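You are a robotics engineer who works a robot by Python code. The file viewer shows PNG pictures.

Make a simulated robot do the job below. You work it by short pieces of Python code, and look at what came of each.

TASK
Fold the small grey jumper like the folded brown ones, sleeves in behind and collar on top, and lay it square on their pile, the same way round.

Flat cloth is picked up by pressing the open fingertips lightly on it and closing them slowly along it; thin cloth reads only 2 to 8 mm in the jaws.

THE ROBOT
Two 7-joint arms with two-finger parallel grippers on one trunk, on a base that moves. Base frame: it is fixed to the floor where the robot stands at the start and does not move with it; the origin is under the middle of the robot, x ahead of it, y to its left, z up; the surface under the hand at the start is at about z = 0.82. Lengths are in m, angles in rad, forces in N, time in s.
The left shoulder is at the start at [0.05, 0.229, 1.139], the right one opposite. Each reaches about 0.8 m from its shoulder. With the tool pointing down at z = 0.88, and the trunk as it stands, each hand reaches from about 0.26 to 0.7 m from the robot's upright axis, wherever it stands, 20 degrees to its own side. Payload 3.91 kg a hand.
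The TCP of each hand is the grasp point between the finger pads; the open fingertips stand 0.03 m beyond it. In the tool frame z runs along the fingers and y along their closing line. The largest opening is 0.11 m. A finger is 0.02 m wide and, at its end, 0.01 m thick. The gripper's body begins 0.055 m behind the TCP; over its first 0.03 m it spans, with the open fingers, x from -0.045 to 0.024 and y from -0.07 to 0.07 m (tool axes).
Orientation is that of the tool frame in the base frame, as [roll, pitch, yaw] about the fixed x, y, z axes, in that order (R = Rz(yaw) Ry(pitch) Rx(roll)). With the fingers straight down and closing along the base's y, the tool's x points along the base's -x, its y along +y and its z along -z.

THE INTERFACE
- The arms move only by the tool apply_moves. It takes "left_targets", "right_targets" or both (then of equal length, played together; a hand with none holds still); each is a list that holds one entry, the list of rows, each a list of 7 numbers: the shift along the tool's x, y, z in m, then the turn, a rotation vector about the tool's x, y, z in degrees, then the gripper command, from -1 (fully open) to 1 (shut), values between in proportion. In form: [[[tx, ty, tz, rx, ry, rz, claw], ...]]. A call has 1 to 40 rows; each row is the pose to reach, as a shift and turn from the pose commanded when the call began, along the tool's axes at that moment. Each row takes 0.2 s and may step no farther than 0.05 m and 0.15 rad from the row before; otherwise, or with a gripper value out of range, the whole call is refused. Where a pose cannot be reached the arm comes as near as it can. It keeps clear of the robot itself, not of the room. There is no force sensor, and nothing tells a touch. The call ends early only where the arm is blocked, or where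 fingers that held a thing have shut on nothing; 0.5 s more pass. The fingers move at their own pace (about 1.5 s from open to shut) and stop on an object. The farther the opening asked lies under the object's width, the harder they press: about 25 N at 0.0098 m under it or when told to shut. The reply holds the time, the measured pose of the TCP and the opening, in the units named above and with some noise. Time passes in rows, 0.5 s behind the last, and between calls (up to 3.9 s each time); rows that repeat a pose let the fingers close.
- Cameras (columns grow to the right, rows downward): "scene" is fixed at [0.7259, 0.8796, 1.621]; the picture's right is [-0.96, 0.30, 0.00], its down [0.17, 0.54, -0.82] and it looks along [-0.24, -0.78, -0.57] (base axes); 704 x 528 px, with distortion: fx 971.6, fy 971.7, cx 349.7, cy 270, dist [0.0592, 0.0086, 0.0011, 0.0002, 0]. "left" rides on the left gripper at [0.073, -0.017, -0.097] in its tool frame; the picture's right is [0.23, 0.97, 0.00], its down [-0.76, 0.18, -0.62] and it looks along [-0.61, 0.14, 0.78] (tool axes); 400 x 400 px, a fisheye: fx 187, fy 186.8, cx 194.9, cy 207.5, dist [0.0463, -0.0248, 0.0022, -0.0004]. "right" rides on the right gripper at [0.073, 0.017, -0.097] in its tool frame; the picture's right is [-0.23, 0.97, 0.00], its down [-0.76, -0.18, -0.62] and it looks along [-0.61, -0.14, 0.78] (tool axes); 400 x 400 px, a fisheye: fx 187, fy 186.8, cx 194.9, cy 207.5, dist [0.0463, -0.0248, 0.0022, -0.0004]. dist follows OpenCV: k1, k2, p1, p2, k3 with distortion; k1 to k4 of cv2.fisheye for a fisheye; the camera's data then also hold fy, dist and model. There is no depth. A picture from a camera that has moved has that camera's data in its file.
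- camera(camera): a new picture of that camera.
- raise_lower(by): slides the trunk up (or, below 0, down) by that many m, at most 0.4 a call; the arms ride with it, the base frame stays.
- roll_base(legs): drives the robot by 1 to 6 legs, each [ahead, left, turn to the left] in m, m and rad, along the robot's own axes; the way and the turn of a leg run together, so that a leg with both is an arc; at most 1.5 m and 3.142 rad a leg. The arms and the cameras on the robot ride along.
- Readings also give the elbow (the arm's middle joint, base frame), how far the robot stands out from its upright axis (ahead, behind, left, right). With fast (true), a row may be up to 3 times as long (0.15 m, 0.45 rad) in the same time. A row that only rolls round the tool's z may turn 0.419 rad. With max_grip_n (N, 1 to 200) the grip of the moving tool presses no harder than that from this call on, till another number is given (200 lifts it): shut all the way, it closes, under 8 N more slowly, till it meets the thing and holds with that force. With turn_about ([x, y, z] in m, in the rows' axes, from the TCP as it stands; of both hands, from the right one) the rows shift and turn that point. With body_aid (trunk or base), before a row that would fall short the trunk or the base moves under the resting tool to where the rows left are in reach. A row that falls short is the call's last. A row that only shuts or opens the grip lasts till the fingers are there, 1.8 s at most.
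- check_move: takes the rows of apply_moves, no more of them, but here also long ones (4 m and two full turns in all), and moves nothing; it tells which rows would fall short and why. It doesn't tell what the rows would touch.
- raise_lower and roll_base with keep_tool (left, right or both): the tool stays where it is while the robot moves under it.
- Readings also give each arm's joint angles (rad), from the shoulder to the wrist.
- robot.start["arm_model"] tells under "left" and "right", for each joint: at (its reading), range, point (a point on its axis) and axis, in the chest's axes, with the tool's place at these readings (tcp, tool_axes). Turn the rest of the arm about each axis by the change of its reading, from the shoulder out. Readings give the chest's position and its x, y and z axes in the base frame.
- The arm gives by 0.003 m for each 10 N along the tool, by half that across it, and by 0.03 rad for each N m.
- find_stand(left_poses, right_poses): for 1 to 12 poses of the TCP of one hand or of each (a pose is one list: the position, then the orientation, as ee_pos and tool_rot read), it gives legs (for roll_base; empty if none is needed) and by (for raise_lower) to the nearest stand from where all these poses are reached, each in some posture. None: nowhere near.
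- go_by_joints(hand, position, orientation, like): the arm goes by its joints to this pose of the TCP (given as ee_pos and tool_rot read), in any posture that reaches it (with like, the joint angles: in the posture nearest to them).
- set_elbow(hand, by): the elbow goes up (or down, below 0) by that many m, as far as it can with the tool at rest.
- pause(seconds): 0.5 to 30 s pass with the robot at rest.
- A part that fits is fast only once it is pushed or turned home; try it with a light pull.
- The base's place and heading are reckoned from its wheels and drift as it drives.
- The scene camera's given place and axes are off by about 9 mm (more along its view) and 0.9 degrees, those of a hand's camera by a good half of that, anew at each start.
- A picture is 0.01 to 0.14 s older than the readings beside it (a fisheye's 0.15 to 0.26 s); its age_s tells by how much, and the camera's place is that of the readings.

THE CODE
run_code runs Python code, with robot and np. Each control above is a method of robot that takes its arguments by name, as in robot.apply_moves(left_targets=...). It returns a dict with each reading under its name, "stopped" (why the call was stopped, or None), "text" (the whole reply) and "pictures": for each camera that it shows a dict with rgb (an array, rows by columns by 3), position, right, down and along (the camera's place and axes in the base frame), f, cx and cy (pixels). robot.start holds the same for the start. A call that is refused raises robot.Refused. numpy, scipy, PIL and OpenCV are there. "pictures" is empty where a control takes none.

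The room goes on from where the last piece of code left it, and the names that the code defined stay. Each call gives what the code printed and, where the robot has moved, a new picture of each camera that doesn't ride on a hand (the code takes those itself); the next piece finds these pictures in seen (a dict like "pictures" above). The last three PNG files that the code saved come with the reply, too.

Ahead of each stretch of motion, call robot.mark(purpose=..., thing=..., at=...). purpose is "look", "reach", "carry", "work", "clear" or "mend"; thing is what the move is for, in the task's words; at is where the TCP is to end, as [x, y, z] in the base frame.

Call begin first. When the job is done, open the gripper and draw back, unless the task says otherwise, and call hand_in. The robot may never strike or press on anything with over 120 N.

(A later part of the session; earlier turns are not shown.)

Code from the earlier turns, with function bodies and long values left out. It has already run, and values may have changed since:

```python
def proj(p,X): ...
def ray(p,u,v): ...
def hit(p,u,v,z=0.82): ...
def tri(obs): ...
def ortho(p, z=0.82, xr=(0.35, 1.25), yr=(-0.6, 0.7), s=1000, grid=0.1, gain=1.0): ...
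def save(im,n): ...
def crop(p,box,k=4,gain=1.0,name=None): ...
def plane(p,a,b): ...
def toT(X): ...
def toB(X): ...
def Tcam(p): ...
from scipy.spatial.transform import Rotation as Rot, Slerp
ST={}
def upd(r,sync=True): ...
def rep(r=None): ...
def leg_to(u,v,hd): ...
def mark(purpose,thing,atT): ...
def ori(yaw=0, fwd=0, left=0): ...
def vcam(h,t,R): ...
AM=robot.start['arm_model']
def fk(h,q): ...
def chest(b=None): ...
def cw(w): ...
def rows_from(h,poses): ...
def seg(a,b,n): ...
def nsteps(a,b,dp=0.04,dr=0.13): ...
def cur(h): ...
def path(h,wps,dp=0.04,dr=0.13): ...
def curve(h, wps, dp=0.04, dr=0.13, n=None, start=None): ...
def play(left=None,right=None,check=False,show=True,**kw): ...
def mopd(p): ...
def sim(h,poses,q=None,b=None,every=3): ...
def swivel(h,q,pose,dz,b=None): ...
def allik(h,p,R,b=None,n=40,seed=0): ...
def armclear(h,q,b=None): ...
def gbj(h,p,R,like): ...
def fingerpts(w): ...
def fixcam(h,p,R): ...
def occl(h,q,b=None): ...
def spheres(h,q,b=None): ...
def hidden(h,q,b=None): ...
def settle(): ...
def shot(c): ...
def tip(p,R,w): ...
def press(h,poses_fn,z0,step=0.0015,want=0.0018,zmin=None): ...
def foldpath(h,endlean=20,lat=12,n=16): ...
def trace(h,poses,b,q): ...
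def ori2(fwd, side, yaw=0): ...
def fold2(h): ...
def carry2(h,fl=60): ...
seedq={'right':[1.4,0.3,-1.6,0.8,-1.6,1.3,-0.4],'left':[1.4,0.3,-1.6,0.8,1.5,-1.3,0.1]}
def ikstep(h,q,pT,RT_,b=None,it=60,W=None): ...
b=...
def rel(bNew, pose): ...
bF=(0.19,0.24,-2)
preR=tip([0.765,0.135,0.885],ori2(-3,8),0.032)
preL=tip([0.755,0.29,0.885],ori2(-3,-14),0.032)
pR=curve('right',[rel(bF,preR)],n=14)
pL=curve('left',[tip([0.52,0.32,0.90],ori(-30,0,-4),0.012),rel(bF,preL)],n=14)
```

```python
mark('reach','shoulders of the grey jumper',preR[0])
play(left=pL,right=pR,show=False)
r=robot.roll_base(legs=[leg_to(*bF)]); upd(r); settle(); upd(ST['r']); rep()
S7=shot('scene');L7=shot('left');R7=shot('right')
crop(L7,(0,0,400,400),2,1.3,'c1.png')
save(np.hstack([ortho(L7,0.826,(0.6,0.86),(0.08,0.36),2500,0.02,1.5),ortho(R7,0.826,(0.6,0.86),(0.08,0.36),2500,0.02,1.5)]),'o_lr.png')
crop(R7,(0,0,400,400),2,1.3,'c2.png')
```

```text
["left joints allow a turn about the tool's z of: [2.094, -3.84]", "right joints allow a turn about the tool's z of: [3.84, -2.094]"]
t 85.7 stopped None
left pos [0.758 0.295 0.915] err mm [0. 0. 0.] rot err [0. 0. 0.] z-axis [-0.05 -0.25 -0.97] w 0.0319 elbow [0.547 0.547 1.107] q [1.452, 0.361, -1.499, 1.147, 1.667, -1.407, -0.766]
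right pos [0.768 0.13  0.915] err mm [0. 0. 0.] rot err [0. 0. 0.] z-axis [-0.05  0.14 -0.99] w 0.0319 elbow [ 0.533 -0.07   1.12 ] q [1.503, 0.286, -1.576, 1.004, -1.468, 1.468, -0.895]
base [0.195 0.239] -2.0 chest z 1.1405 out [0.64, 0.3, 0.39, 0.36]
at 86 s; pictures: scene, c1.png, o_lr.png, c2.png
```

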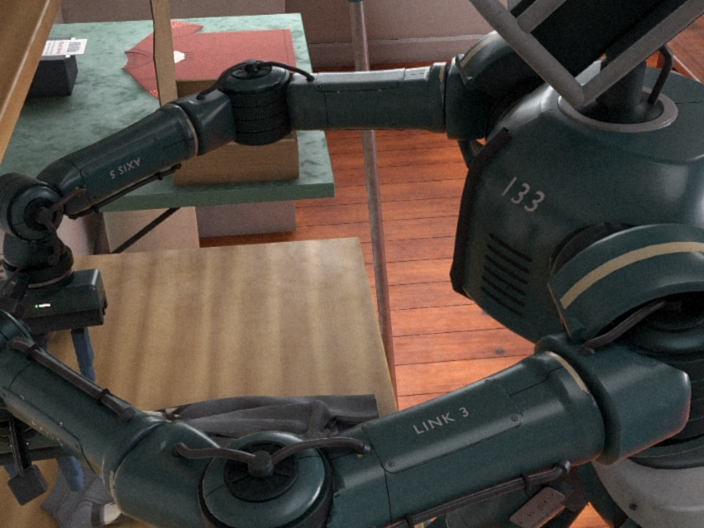

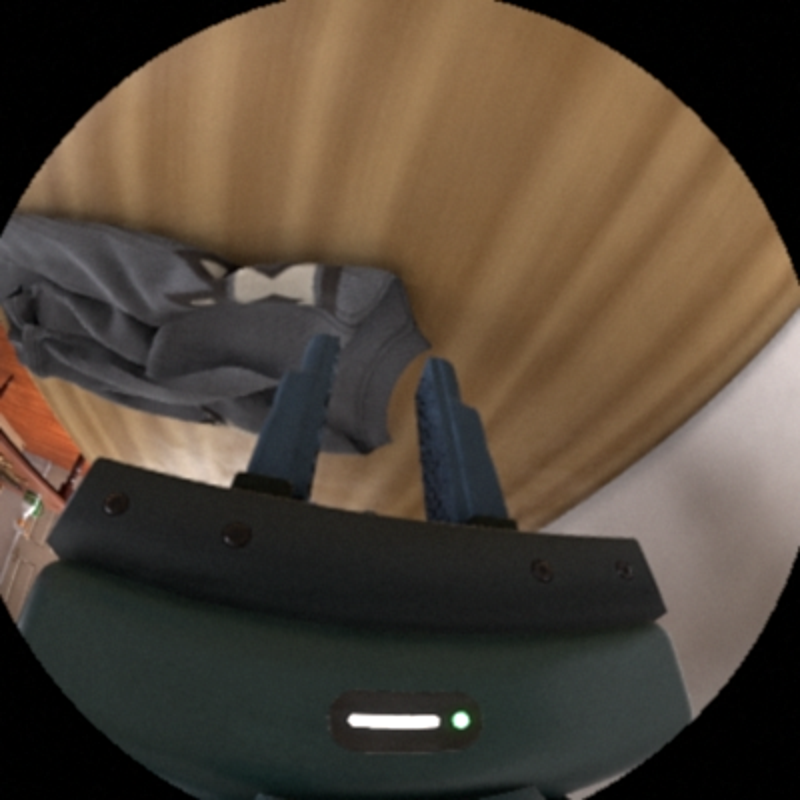

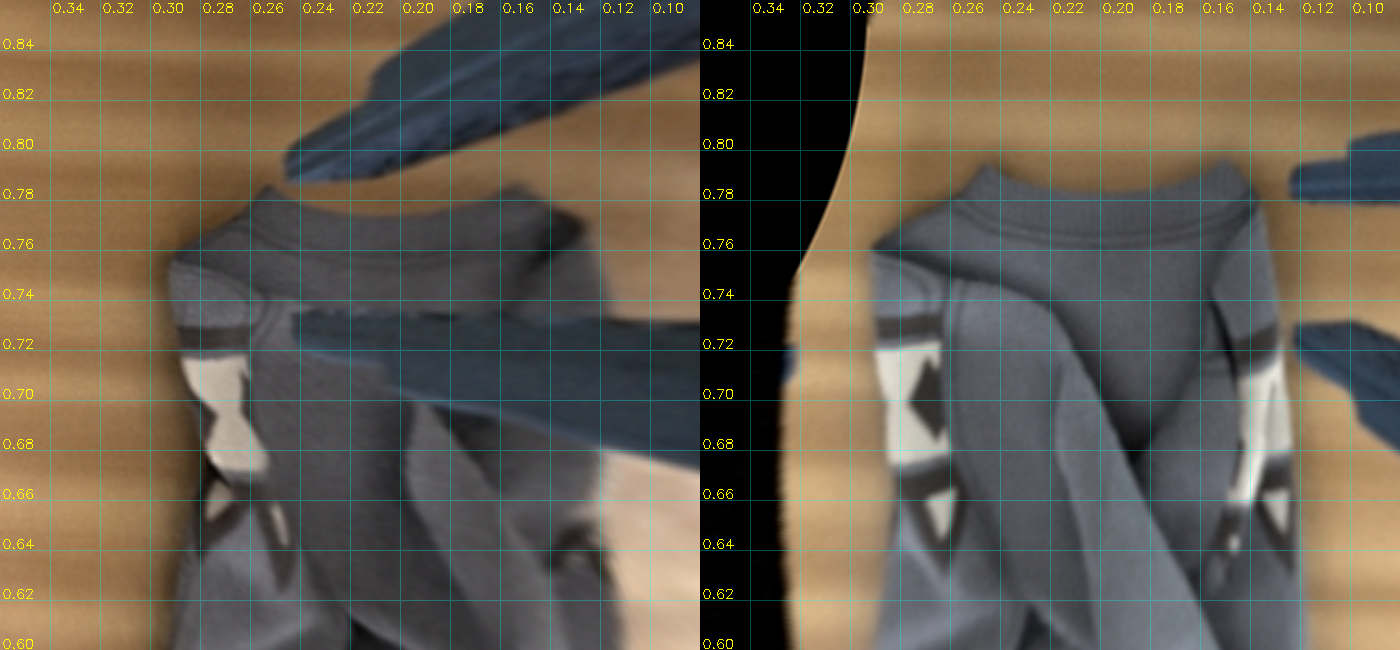

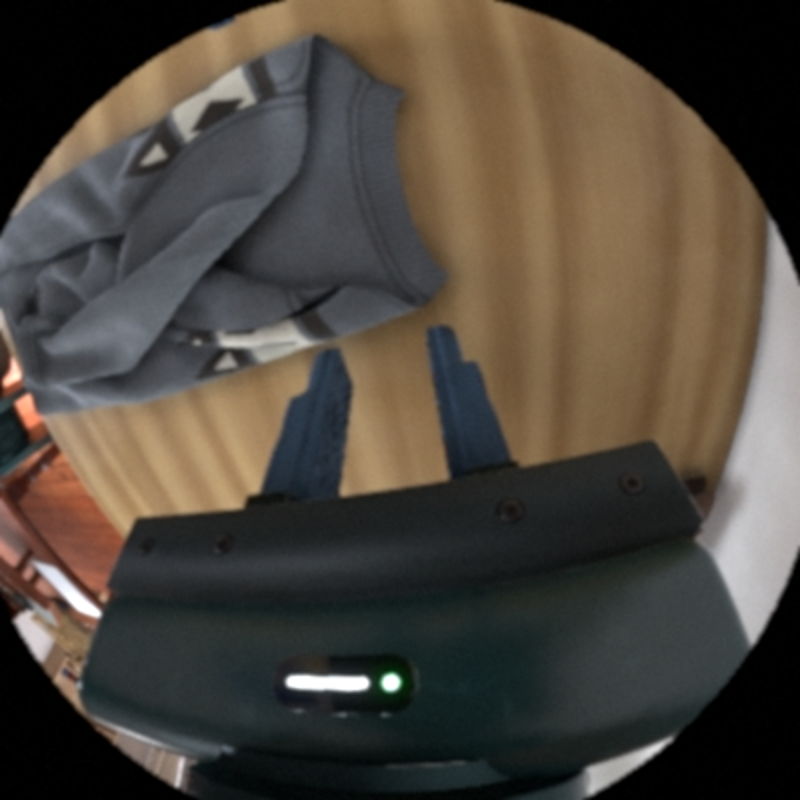

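```python
OR=ori2(-7,13); OL=ori2(-6,-17)
gR=np.array([0.776,0.149,0.826]); gL=np.array([0.765,0.250,0.8255])
def foldW(h):
    s=13 if h=='right' else -17; g=gR if h=='right' else gL; du=g[0]-0.776; v=g[1]
    return [tip([0.75+du,v,0.90],ori2(0,s),0),tip([0.705+du,v,0.995],ori2(8,s),0),tip([0.61,v,0.97],ori2(18,s),0),tip([0.55,v,0.90],ori2(25,s),0),tip([0.535,v,0.85],ori2(28,s),0)]
pR=[tip(gR,OR,0.032)]+foldW('right'); pL=[tip(gL,OL,0.032)]+foldW('left')
play(left=pL,right=pR,check=True)
sim('right',pR,every=1);sim('left',pL,every=1)
```

```text
every row is in reach
0 [0.78  0.142 0.855] e 0.0 0.0 elb [ 0.536 -0.033  1.084] mop 0.376 wr [0.802 0.099 1.039] [ 1.39  0.16 -1.56  0.72 -1.42  1.42 -1.07]
1 [0.75  0.142 0.929] e 0.0 0.0 elb [ 0.524 -0.099  1.122] mop 0.312 wr [0.75  0.099 1.114] [ 1.51  0.38 -1.55  1.2  -1.46  1.39 -0.8 ]
2 [0.701 0.142 1.024] e 0.0 0.0 elb [ 0.502 -0.144  1.168] mop 0.262 wr [0.675 0.099 1.207] [ 1.67  0.54 -1.49  1.59 -1.48  1.43 -0.57]
3 [0.601 0.142 0.998] e 0.0 0.0 elb [ 0.469 -0.192  1.163] mop 0.204 wr [0.544 0.099 1.174] [ 1.66  0.73 -1.55  2.15 -1.74  1.32 -0.19]
4 [0.538 0.142 0.926] e 0.0 0.0 elb [ 0.463 -0.2    1.124] mop 0.194 wr [0.459 0.099 1.094] [ 1.51  0.76 -1.72  2.44 -2.2   1.3   0.11]
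5 [0.521 0.142 0.876] e 0.0 0.0 elb [ 0.461 -0.196  1.088] mop 0.196 wr [0.434 0.099 1.039] [ 1.37  0.75 -1.84  2.46 -2.51  1.3   0.21]
0 [0.768 0.259 0.854] e 0.0 0.0 elb [0.551 0.497 1.074] mop 0.886 wr [0.787 0.314 1.035] [ 1.35  0.2  -1.5   0.88  1.68 -1.34 -0.88]
1 [0.739 0.259 0.929] e 0.0 0.0 elb [0.548 0.546 1.11 ] mop 0.935 wr [0.739 0.314 1.11 ] [ 1.46  0.36 -1.49  1.28  1.64 -1.34 -0.64]
2 [0.69  0.259 1.023] e 0.0 0.0 elb [0.537 0.583 1.158] mop 0.971 wr [0.665 0.314 1.203] [ 1.63  0.48 -1.45  1.63  1.61 -1.39 -0.4 ]
3 [0.601 0.259 0.997] e 0.0 0.0 elb [0.522 0.614 1.155] mop 0.999 wr [0.545 0.314 1.17 ] [ 1.62  0.59 -1.52  2.12  1.34 -1.32 -0.02]
4 [0.538 0.259 0.926] e 0.0 0.0 elb [0.525 0.607 1.116] mop 0.992 wr [0.461 0.314 1.091] [ 1.49  0.57 -1.7   2.37  0.89 -1.34  0.29]
5 [0.522 0.259 0.875] e 0.0 0.0 elb [0.524 0.599 1.08 ] mop 0.982 wr [0.436 0.314 1.036] [ 1.37  0.54 -1.84  2.38  0.61 -1.35  0.38]
at 86 s; pictures: scene
```

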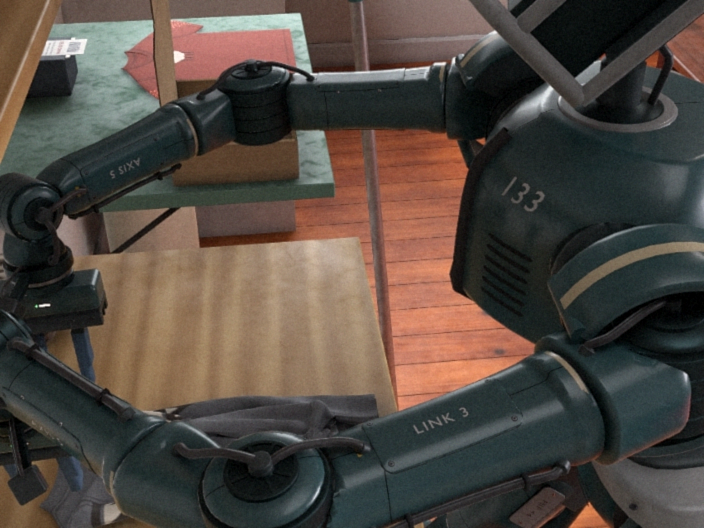

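```python
mark('reach','shoulders of the grey jumper',tip(gR,OR,0)[0])
pR=curve('right',[tip(gR+[0,0,0.02],OR,0.032),tip(gR+[0,0,0.0015],OR,0.032)],n=6)
pL=curve('left',[tip(gL+[0,0,0.02],OL,0.032),tip(gL+[0,0,0.0015],OL,0.032)],n=6)
play(left=pL,right=pR); settle(); rep()
L7=shot('left');R7=shot('right')
save(np.hstack([np.array(crop(L7,(130,110,270,240),5,1.8)),np.array(crop(R7,(130,110,270,240),5,1.5))]),'c1.png')
```

```text
["left joints allow a turn about the tool's z of: [2.094, -3.84]", "right joints allow a turn about the tool's z of: [4.014, -1.92]"]
t 87.8 stopped None
left pos [0.768 0.26  0.856] err mm [ 0.1  1.2 -0. ] rot err [ 0.2 -0.2 -0.2] z-axis [-0.1  -0.29 -0.95] w 0.0319 elbow [0.551 0.498 1.073] q [1.342, 0.199, -1.482, 0.888, 1.662, -1.349, -0.881]
right pos [0.779 0.142 0.856] err mm [-0.4  0.2 -0.4] rot err [-0.1  0.2 -0.1] z-axis [-0.12  0.22 -0.97] w 0.0319 elbow [ 0.536 -0.032  1.085] q [1.388, 0.161, -1.552, 0.716, -1.421, 1.426, -1.066]
base [0.195 0.239] -2.0 chest z 1.1405 out [0.66, 0.3, 0.34, 0.32]
t 88.3 stopped None
left pos [0.768 0.26  0.856] err mm [ 0.   1.1 -0. ] rot err [ 0.2 -0.2 -0.2] z-axis [-0.1  -0.29 -0.95] w 0.0319 elbow [0.551 0.497 1.072] q [1.342, 0.199, -1.482, 0.888, 1.662, -1.349, -0.881]
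right pos [0.779 0.142 0.856] err mm [-0.4  0.1 -0.3] rot err [-0.1  0.2 -0.1] z-axis [-0.12  0.22 -0.97] w 0.0319 elbow [ 0.536 -0.032  1.085] q [1.388, 0.161, -1.552, 0.717, -1.421, 1.426, -1.066]
base [0.195 0.239] -2.0 chest z 1.1405 out [0.66, 0.3, 0.34, 0.32]
at 88 s; pictures: scene, c1.png
```

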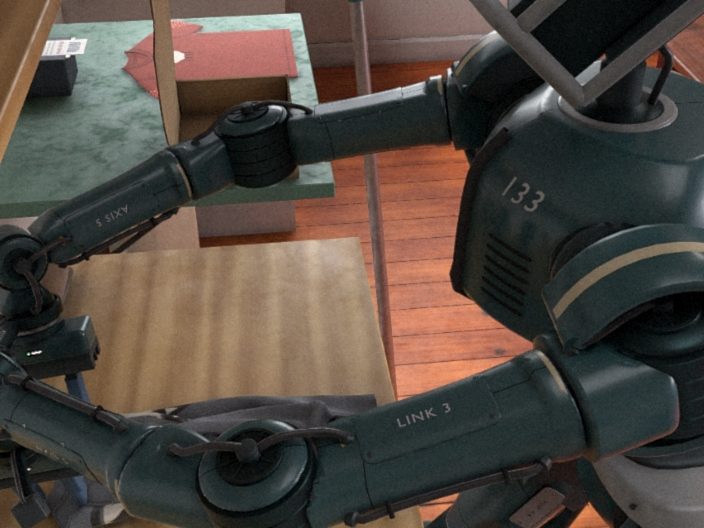

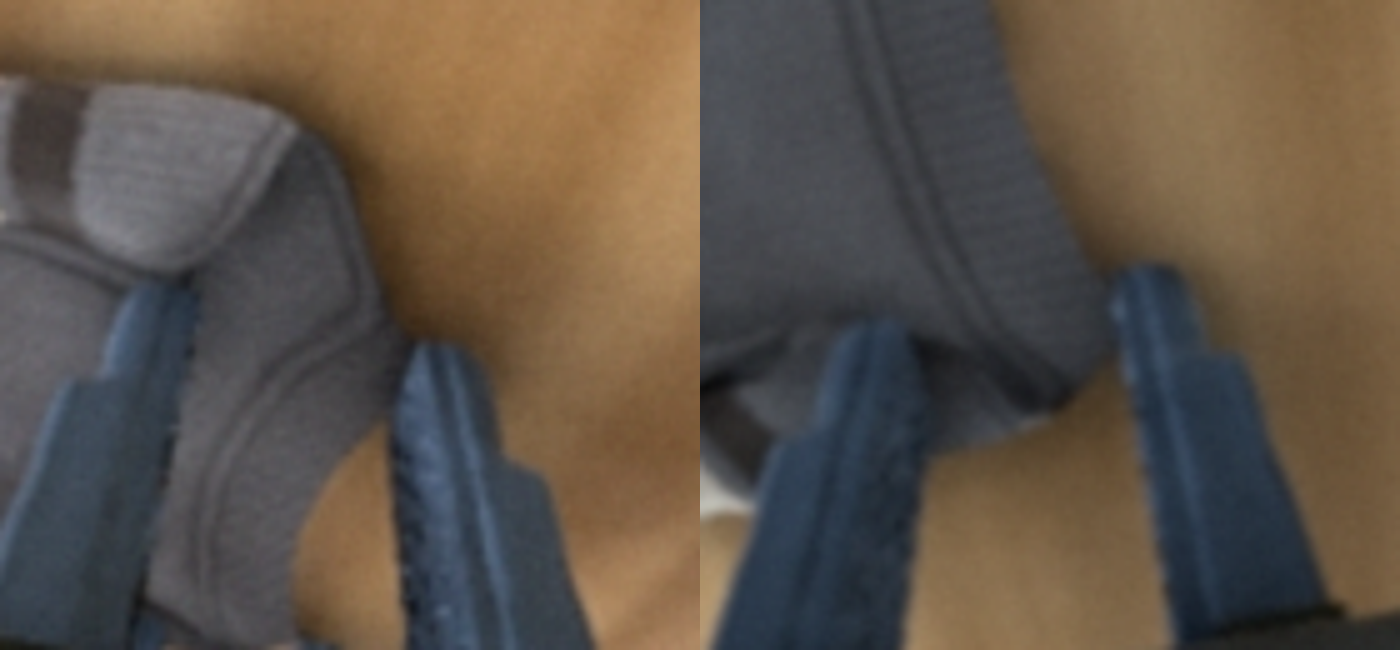

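```python
def press2(want=0.0013,first=0.003,maxd=0.009):
    bias={h:ST[h+'_m'][0][2]-ST[h][0][2] for h in('left','right')}; d={'left':first,'right':first}; tot={'left':0,'right':0}
    while any(d.values()):
        a={h:[(ST[h][0]-[0,0,d[h]],ST[h][1],ST[h+'_w'])] for h in d}
        play(**a,show=False)
        for h in d:
            tot[h]+=d[h]; e=ST[h+'_m'][0][2]-ST[h][0][2]-bias[h]; print(h,'down',round(tot[h]*1000,1),'give',round(e*1000,1))
            d[h]=0 if (e>=want-0.0003 or tot[h]>=maxd) else (0.002 if e<0.0005 else 0.001)
_play=play
import io,contextlib
def play(*a,**k):
    buf=io.StringIO()
    with contextlib.redirect_stdout(buf): r=_play(*a,**k)
    print('\n'.join(l for l in buf.getvalue().split('\n') if l and not (l.startswith('["left joints allow') or l.startswith('["right joints allow')) ),end='\n' if k.get('show',True) else '')
    if r.get('stopped'): print('STOPPED',r['stopped'])
    if 'short' in r['text'] and not k.get('check'): print(r['text'][-500:])
    return r
press2()
a={}
for h in('left','right'):
    c=cur(h); e=(c[0]+[-0.0145,0,0],c[1],0.0); a[h]=seg(c,e,7)+[e]
play(**a); settle()
L7=shot('left');R7=shot('right')
save(np.hstack([np.array(crop(L7,(130,110,270,240),5,1.8)),np.array(crop(R7,(130,110,270,240),5,1.5))]),'c1.png')
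```

```text
left down 3.0 give 0.1
right down 3.0 give 2.1
left down 5.0 give 1.6
right down 3.0 give 2.1
t 91.0 stopped None
left pos [0.753 0.26  0.852] err mm [0.  0.9 1.6] rot err [ 0.  -0.2 -0.1] z-axis [-0.1  -0.29 -0.95] w 0.006 elbow [0.548 0.512 1.068] q [1.326, 0.246, -1.482, 0.995, 1.644, -1.333, -0.822]
right pos [0.765 0.143 0.856] err mm [0.1 0.6 2.2] rot err [ 0.4 -0.1  0.2] z-axis [-0.12  0.23 -0.97] w 0.0029 elbow [ 0.532 -0.053  1.083] q [1.382, 0.23, -1.555, 0.862, -1.429, 1.401, -0.998]
base [0.195 0.239] -2.0 chest z 1.1405 out [0.65, 0.3, 0.35, 0.34]
at 92 s; pictures: scene, c1.png
```

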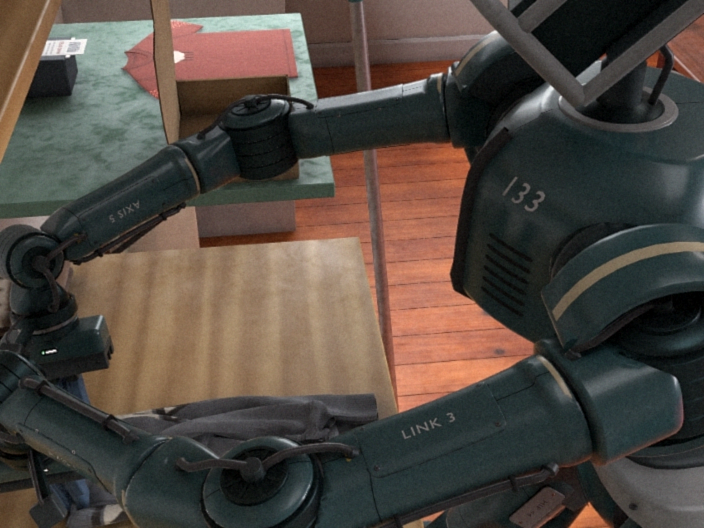

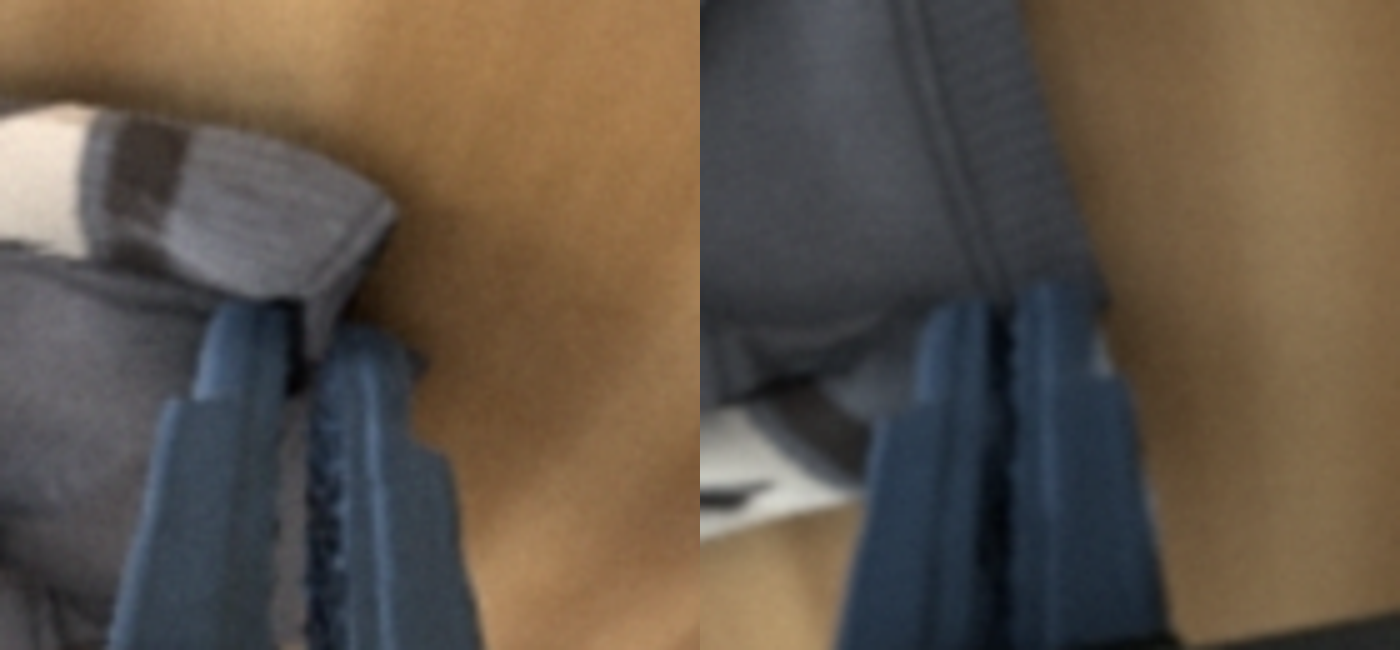

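```python
crop(L7,(100,130,300,280),6,2.0,'c1.png'); crop(R7,(100,60,300,240),6,1.8,'c2.png'); S7=shot('scene'); crop(S7,(0,340,160,528),6,2.0,'c3.png')
```

```text
at 92 s; pictures: c1.png, c2.png, c3.png
```

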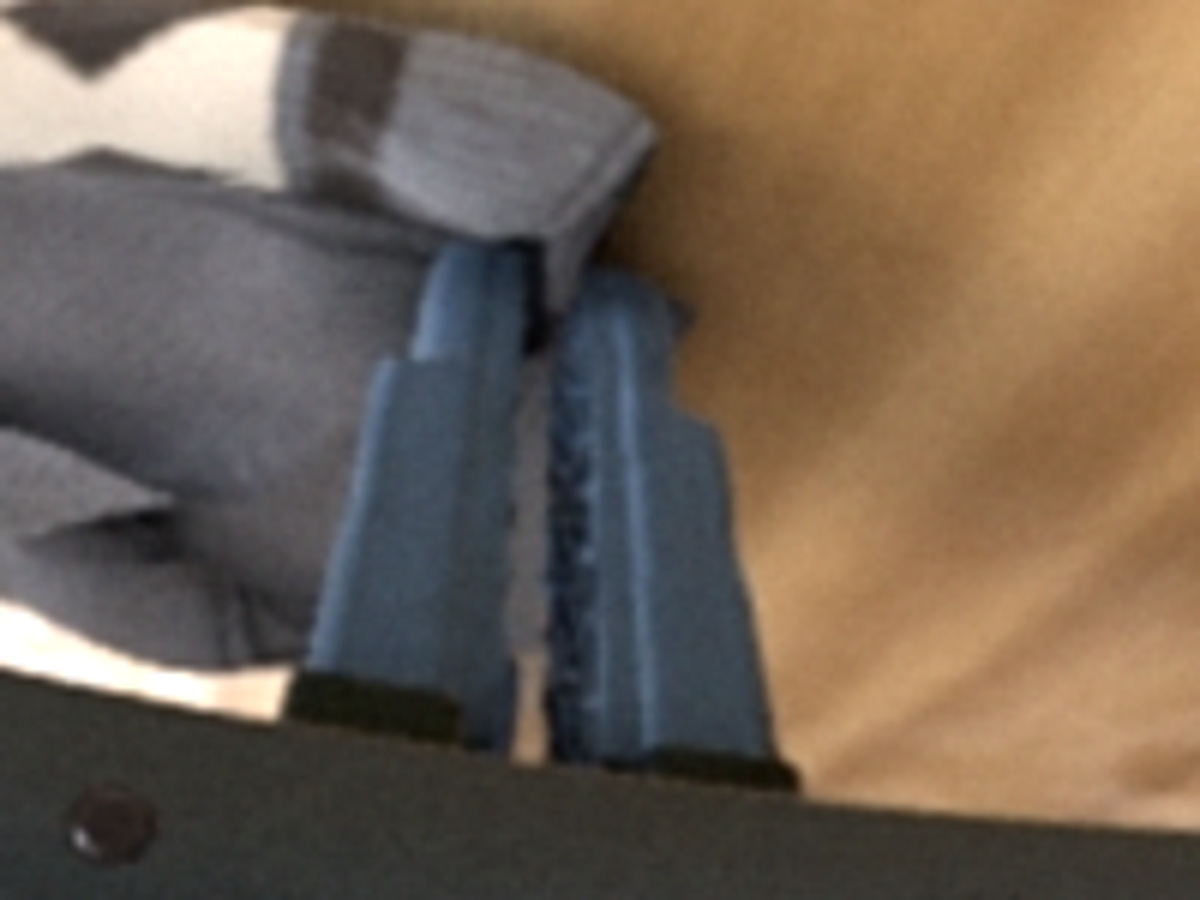

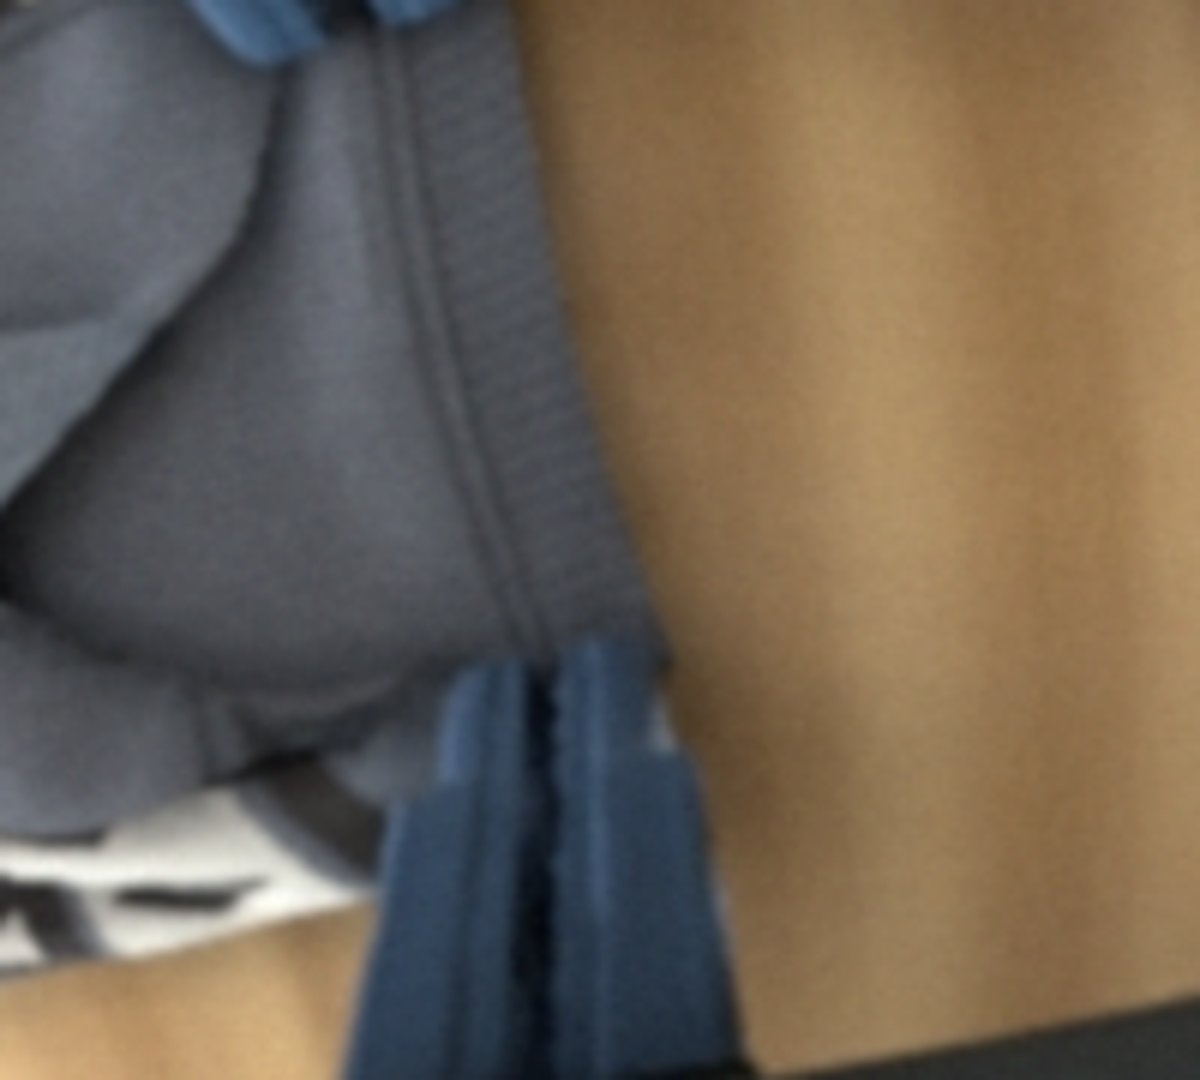

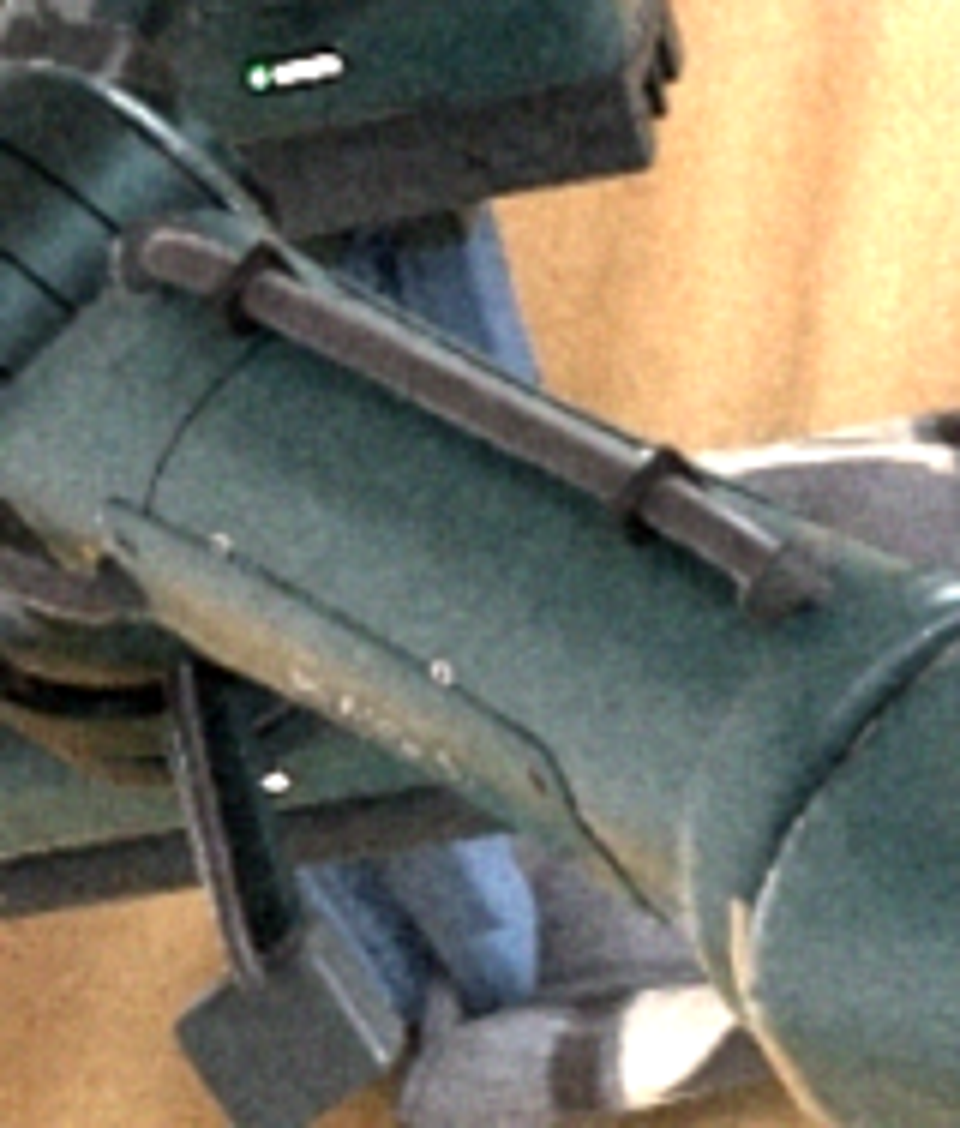

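```python
mark('work','upper half of the grey jumper',[0.52,0.2,0.876])
pR=curve('right',[tip([0.757,0.149,0.85],ori2(-5,13),0),tip([0.742,0.149,0.91],ori2(0,13),0)],n=5)
pL=curve('left',[tip([0.745,0.251,0.848],ori2(-4,-17),0),tip([0.730,0.252,0.902],ori2(0,-17),0)],n=5)
play(left=pL,right=pR); settle()
L7=shot('left');R7=shot('right')
crop(L7,(0,0,400,400),2,1.6,'c1.png'); crop(R7,(0,0,400,400),2,1.5,'c2.png')
```

```text
t 93.1 stopped None
left pos [0.73  0.262 0.931] err mm [ 0.   1.3 -0.1] rot err [-0.1  0.4 -0.1] z-axis [-0.01 -0.29 -0.96] w 0.0025 elbow [0.546 0.555 1.107] q [1.45, 0.387, -1.471, 1.33, 1.627, -1.354, -0.616]
right pos [0.742 0.142 0.94 ] err mm [0.  0.  0.3] rot err [0.  0.2 0. ] z-axis [-0.    0.23 -0.97] w 0.0025 elbow [ 0.522 -0.104  1.125] q [1.515, 0.403, -1.529, 1.251, -1.466, 1.414, -0.771]
base [0.195 0.239] -2.0 chest z 1.1401 out [0.61, 0.3, 0.39, 0.4]
at 94 s; pictures: scene, c1.png, c2.png
```

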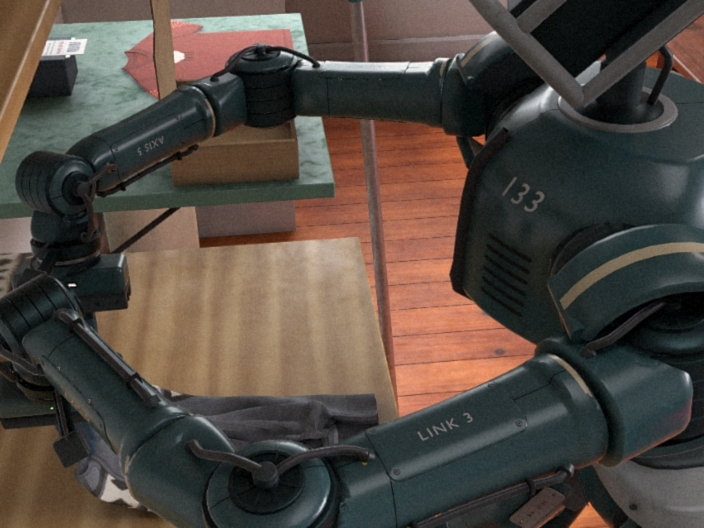

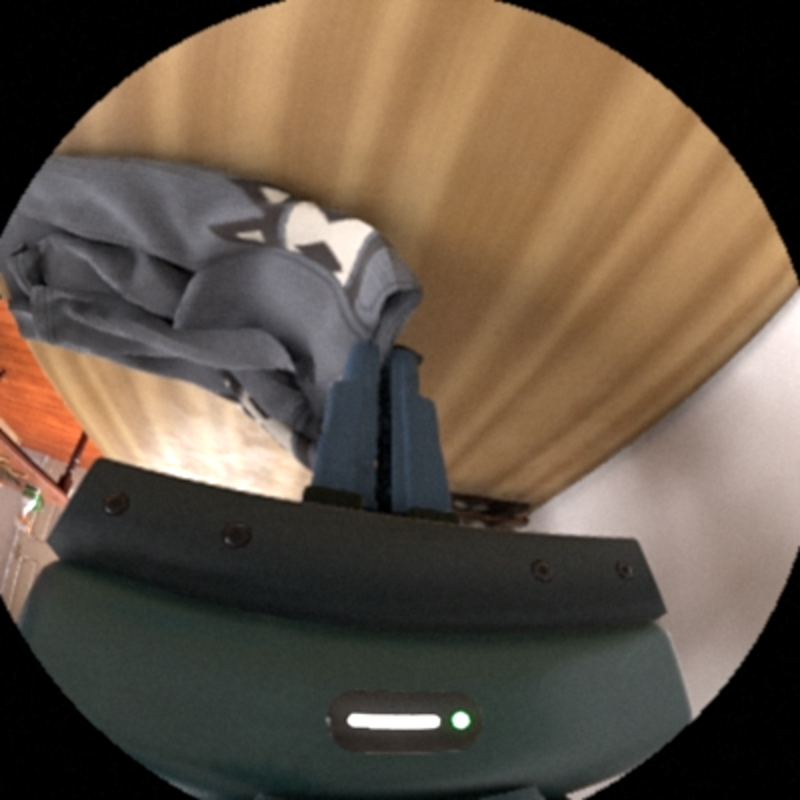

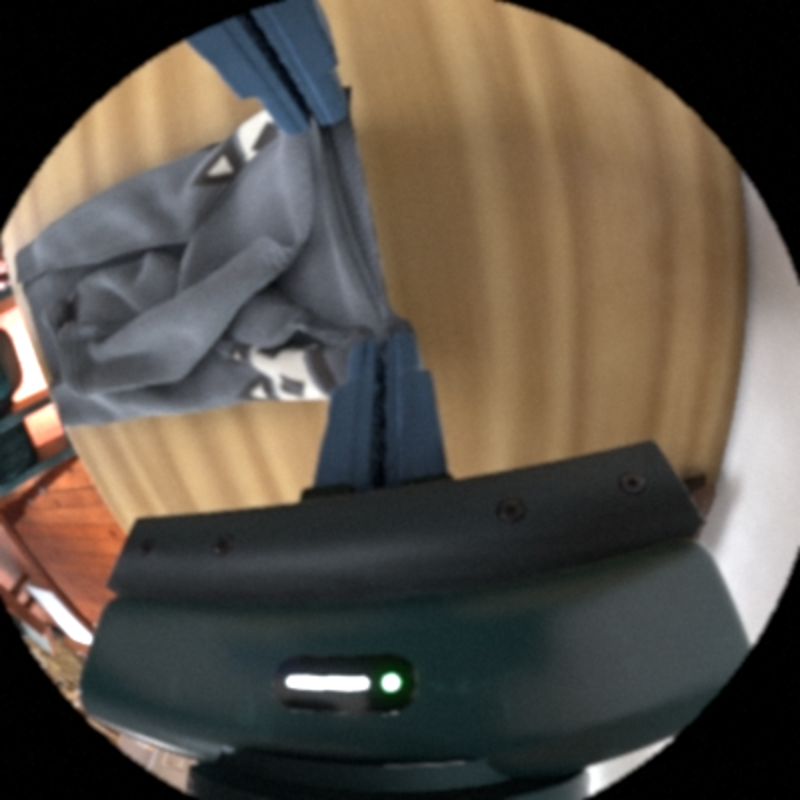

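```python
pR=curve('right',[tip([0.73,0.149,0.96],ori2(4,13),0),tip([0.722,0.149,1.002],ori2(8,13),0)],n=7)
pL=curve('left',[tip([0.722,0.252,0.953],ori2(4,-17),0),tip([0.718,0.252,0.992],ori2(8,-17),0)],n=7)
play(left=pL,right=pR); settle()
L7=shot('left');R7=shot('right');S7=shot('scene')
crop(L7,(0,0,400,400),2,1.6,'c1.png'); crop(R7,(0,0,400,400),2,1.5,'c2.png')
save(np.hstack([ortho(L7,0.826,(0.38,0.8),(0.06,0.36),2000,0.02,1.5),ortho(R7,0.826,(0.38,0.8),(0.06,0.36),2000,0.02,1.5)]),'o_lr.png')
```

```text
t 95.4 stopped None
left pos [0.714 0.262 1.02 ] err mm [ 0.3  1.5 -0. ] rot err [-0.1 -0.   0. ] z-axis [ 0.13 -0.29 -0.95] w 0.0025 elbow [0.54  0.575 1.152] q [1.604, 0.454, -1.424, 1.529, 1.604, -1.403, -0.476]
right pos [0.718 0.142 1.031] err mm [-0.2  0.3 -0.2] rot err [ 0.   0.1 -0.1] z-axis [ 0.13  0.23 -0.97] w 0.0025 elbow [ 0.508 -0.133  1.167] q [1.662, 0.504, -1.466, 1.497, -1.484, 1.459, -0.616]
base [0.195 0.239] -2.0 chest z 1.139 out [0.58, 0.3, 0.41, 0.42]
at 96 s; pictures: scene, c1.png, c2.png, o_lr.png
```

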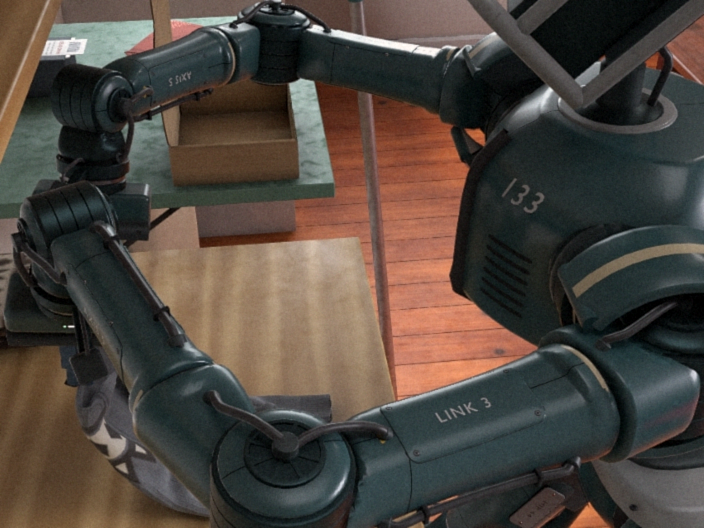

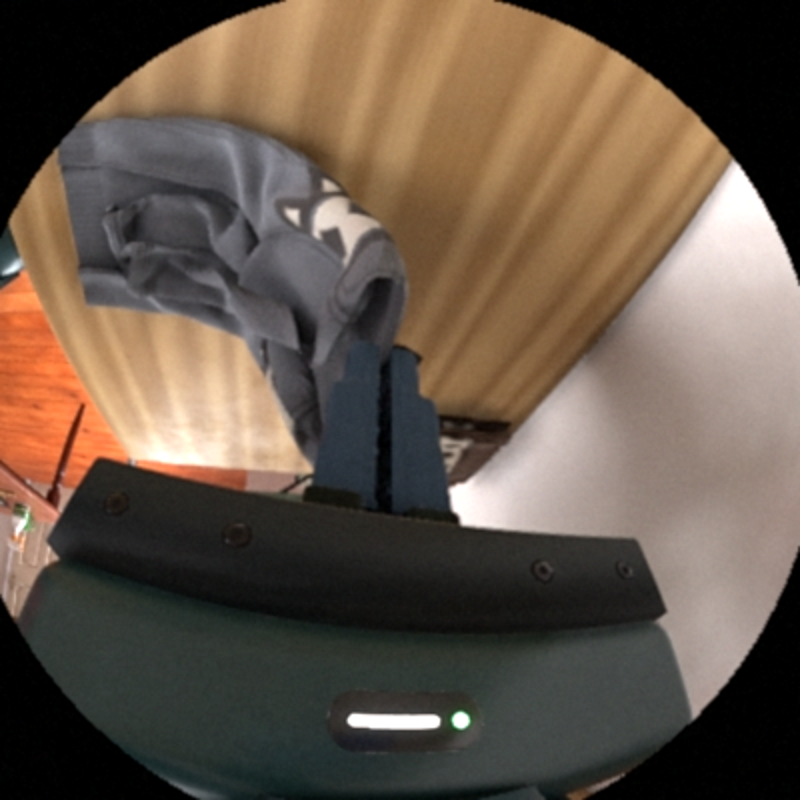

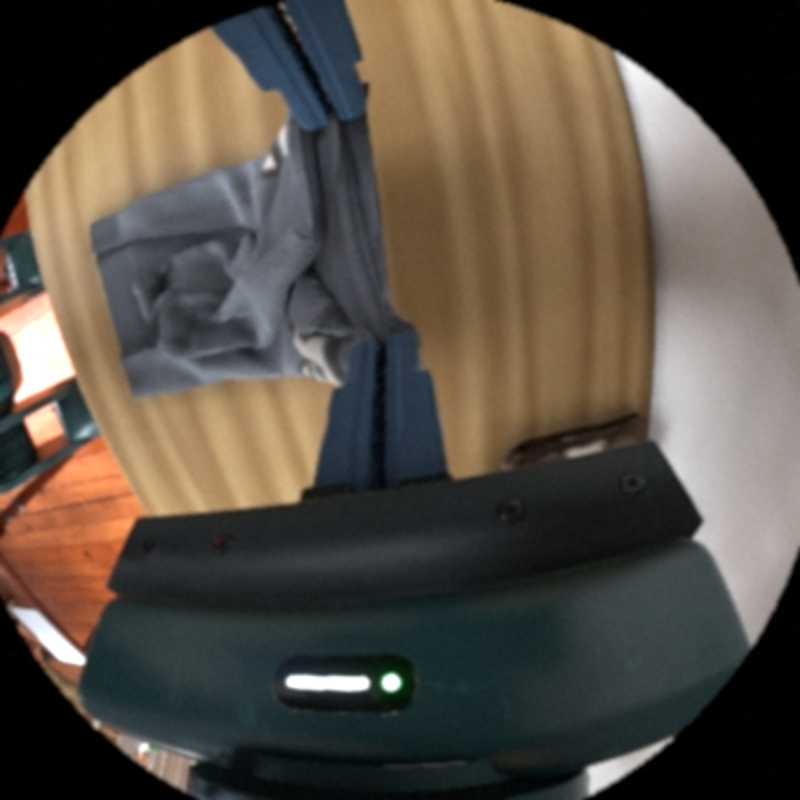

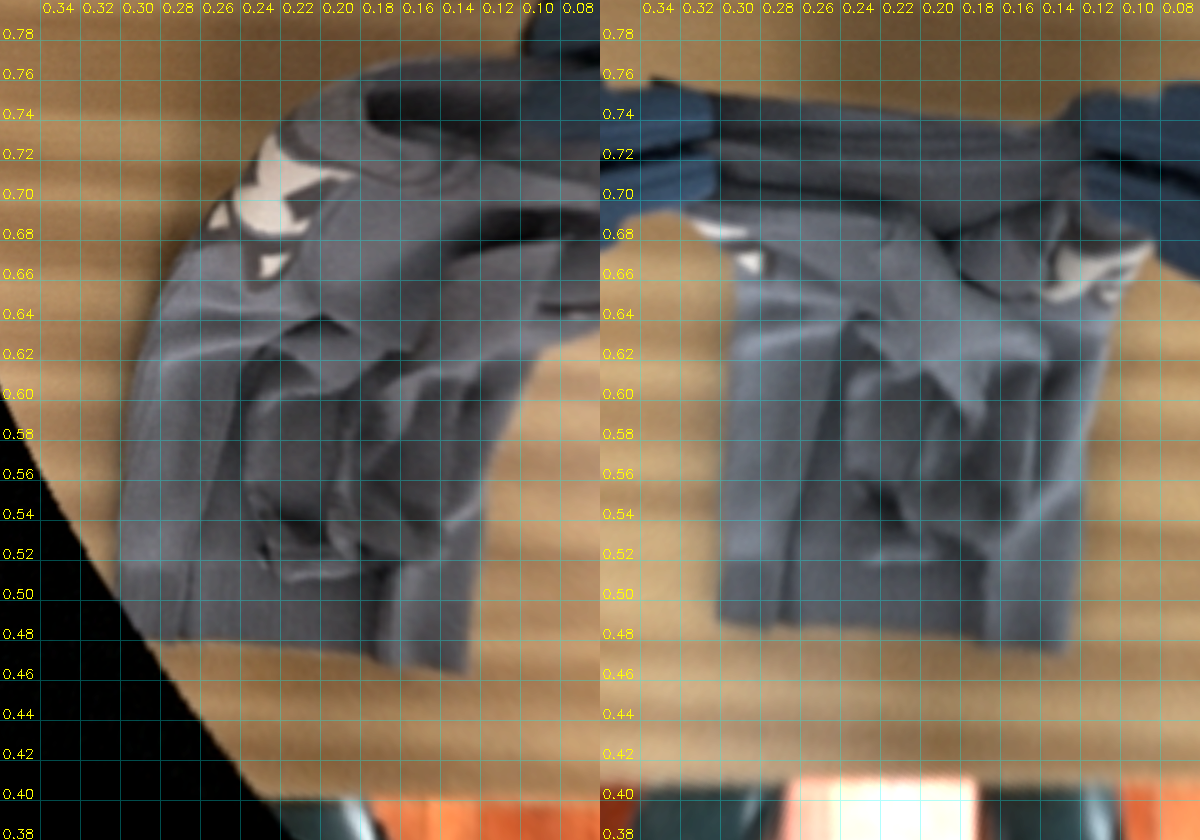

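```python
def fp(h):
    s=13 if h=='right' else -17; v0_=0.149 if h=='right' else 0.252; dz=0 if h=='right' else -0.008
    W=[(0.758,1.002,8,0),(0.72,0.988,10,0.002),(0.67,0.972,14,0.005),(0.61,0.945,20,0.009),(0.565,0.897,25,0.012)]
    du=[-0.006,-0.004,-0.002,0.002,0.004] if h=='left' else [0]*5
    return [tip([u+d,v0_+dv,z+dz*(z-0.83)/0.17],ori2(f,s),0) for (u,z,f,dv),d in zip(W,du)]
out={}
for h in('left','right'):
    W=fp(h); out[h]=curve(h,W[:1],n=3); out[h]+=curve(h,W[1:],n=11,start=W[0])
play(**out,check=True)
play(**out); settle()
L7=shot('left');R7=shot('right');S7=shot('scene')
crop(L7,(0,0,400,400),2,1.6,'c1.png'); crop(R7,(0,0,400,400),2,1.5,'c2.png')
save(np.hstack([ortho(L7,0.826,(0.42,0.8),(0.06,0.36),2000,0.02,1.5),ortho(R7,0.826,(0.42,0.8),(0.06,0.36),2000,0.02,1.5)]),'o_lr.png')
```

```text
every row is in reach
t 99.3 stopped None
left pos [0.556 0.274 0.92 ] err mm [-0.4  1.  -0. ] rot err [-0.2  0.1 -0.2] z-axis [ 0.4  -0.3  -0.87] w 0.0024 elbow [0.512 0.628 1.104] q [1.44, 0.648, -1.669, 2.344, 0.892, -1.3, 0.183]
right pos [0.552 0.155 0.923] err mm [-0.1  0.6 -0.2] rot err [0.3 0.1 0.2] z-axis [ 0.41  0.23 -0.88] w 0.0024 elbow [ 0.472 -0.188  1.119] q [1.496, 0.714, -1.698, 2.37, -2.192, 1.292, 0.093]
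base [0.195 0.239] -2.0 chest z 1.1399 out [0.4, 0.3, 0.46, 0.48]
at 100 s; pictures: scene, c1.png, c2.png, o_lr.png
```

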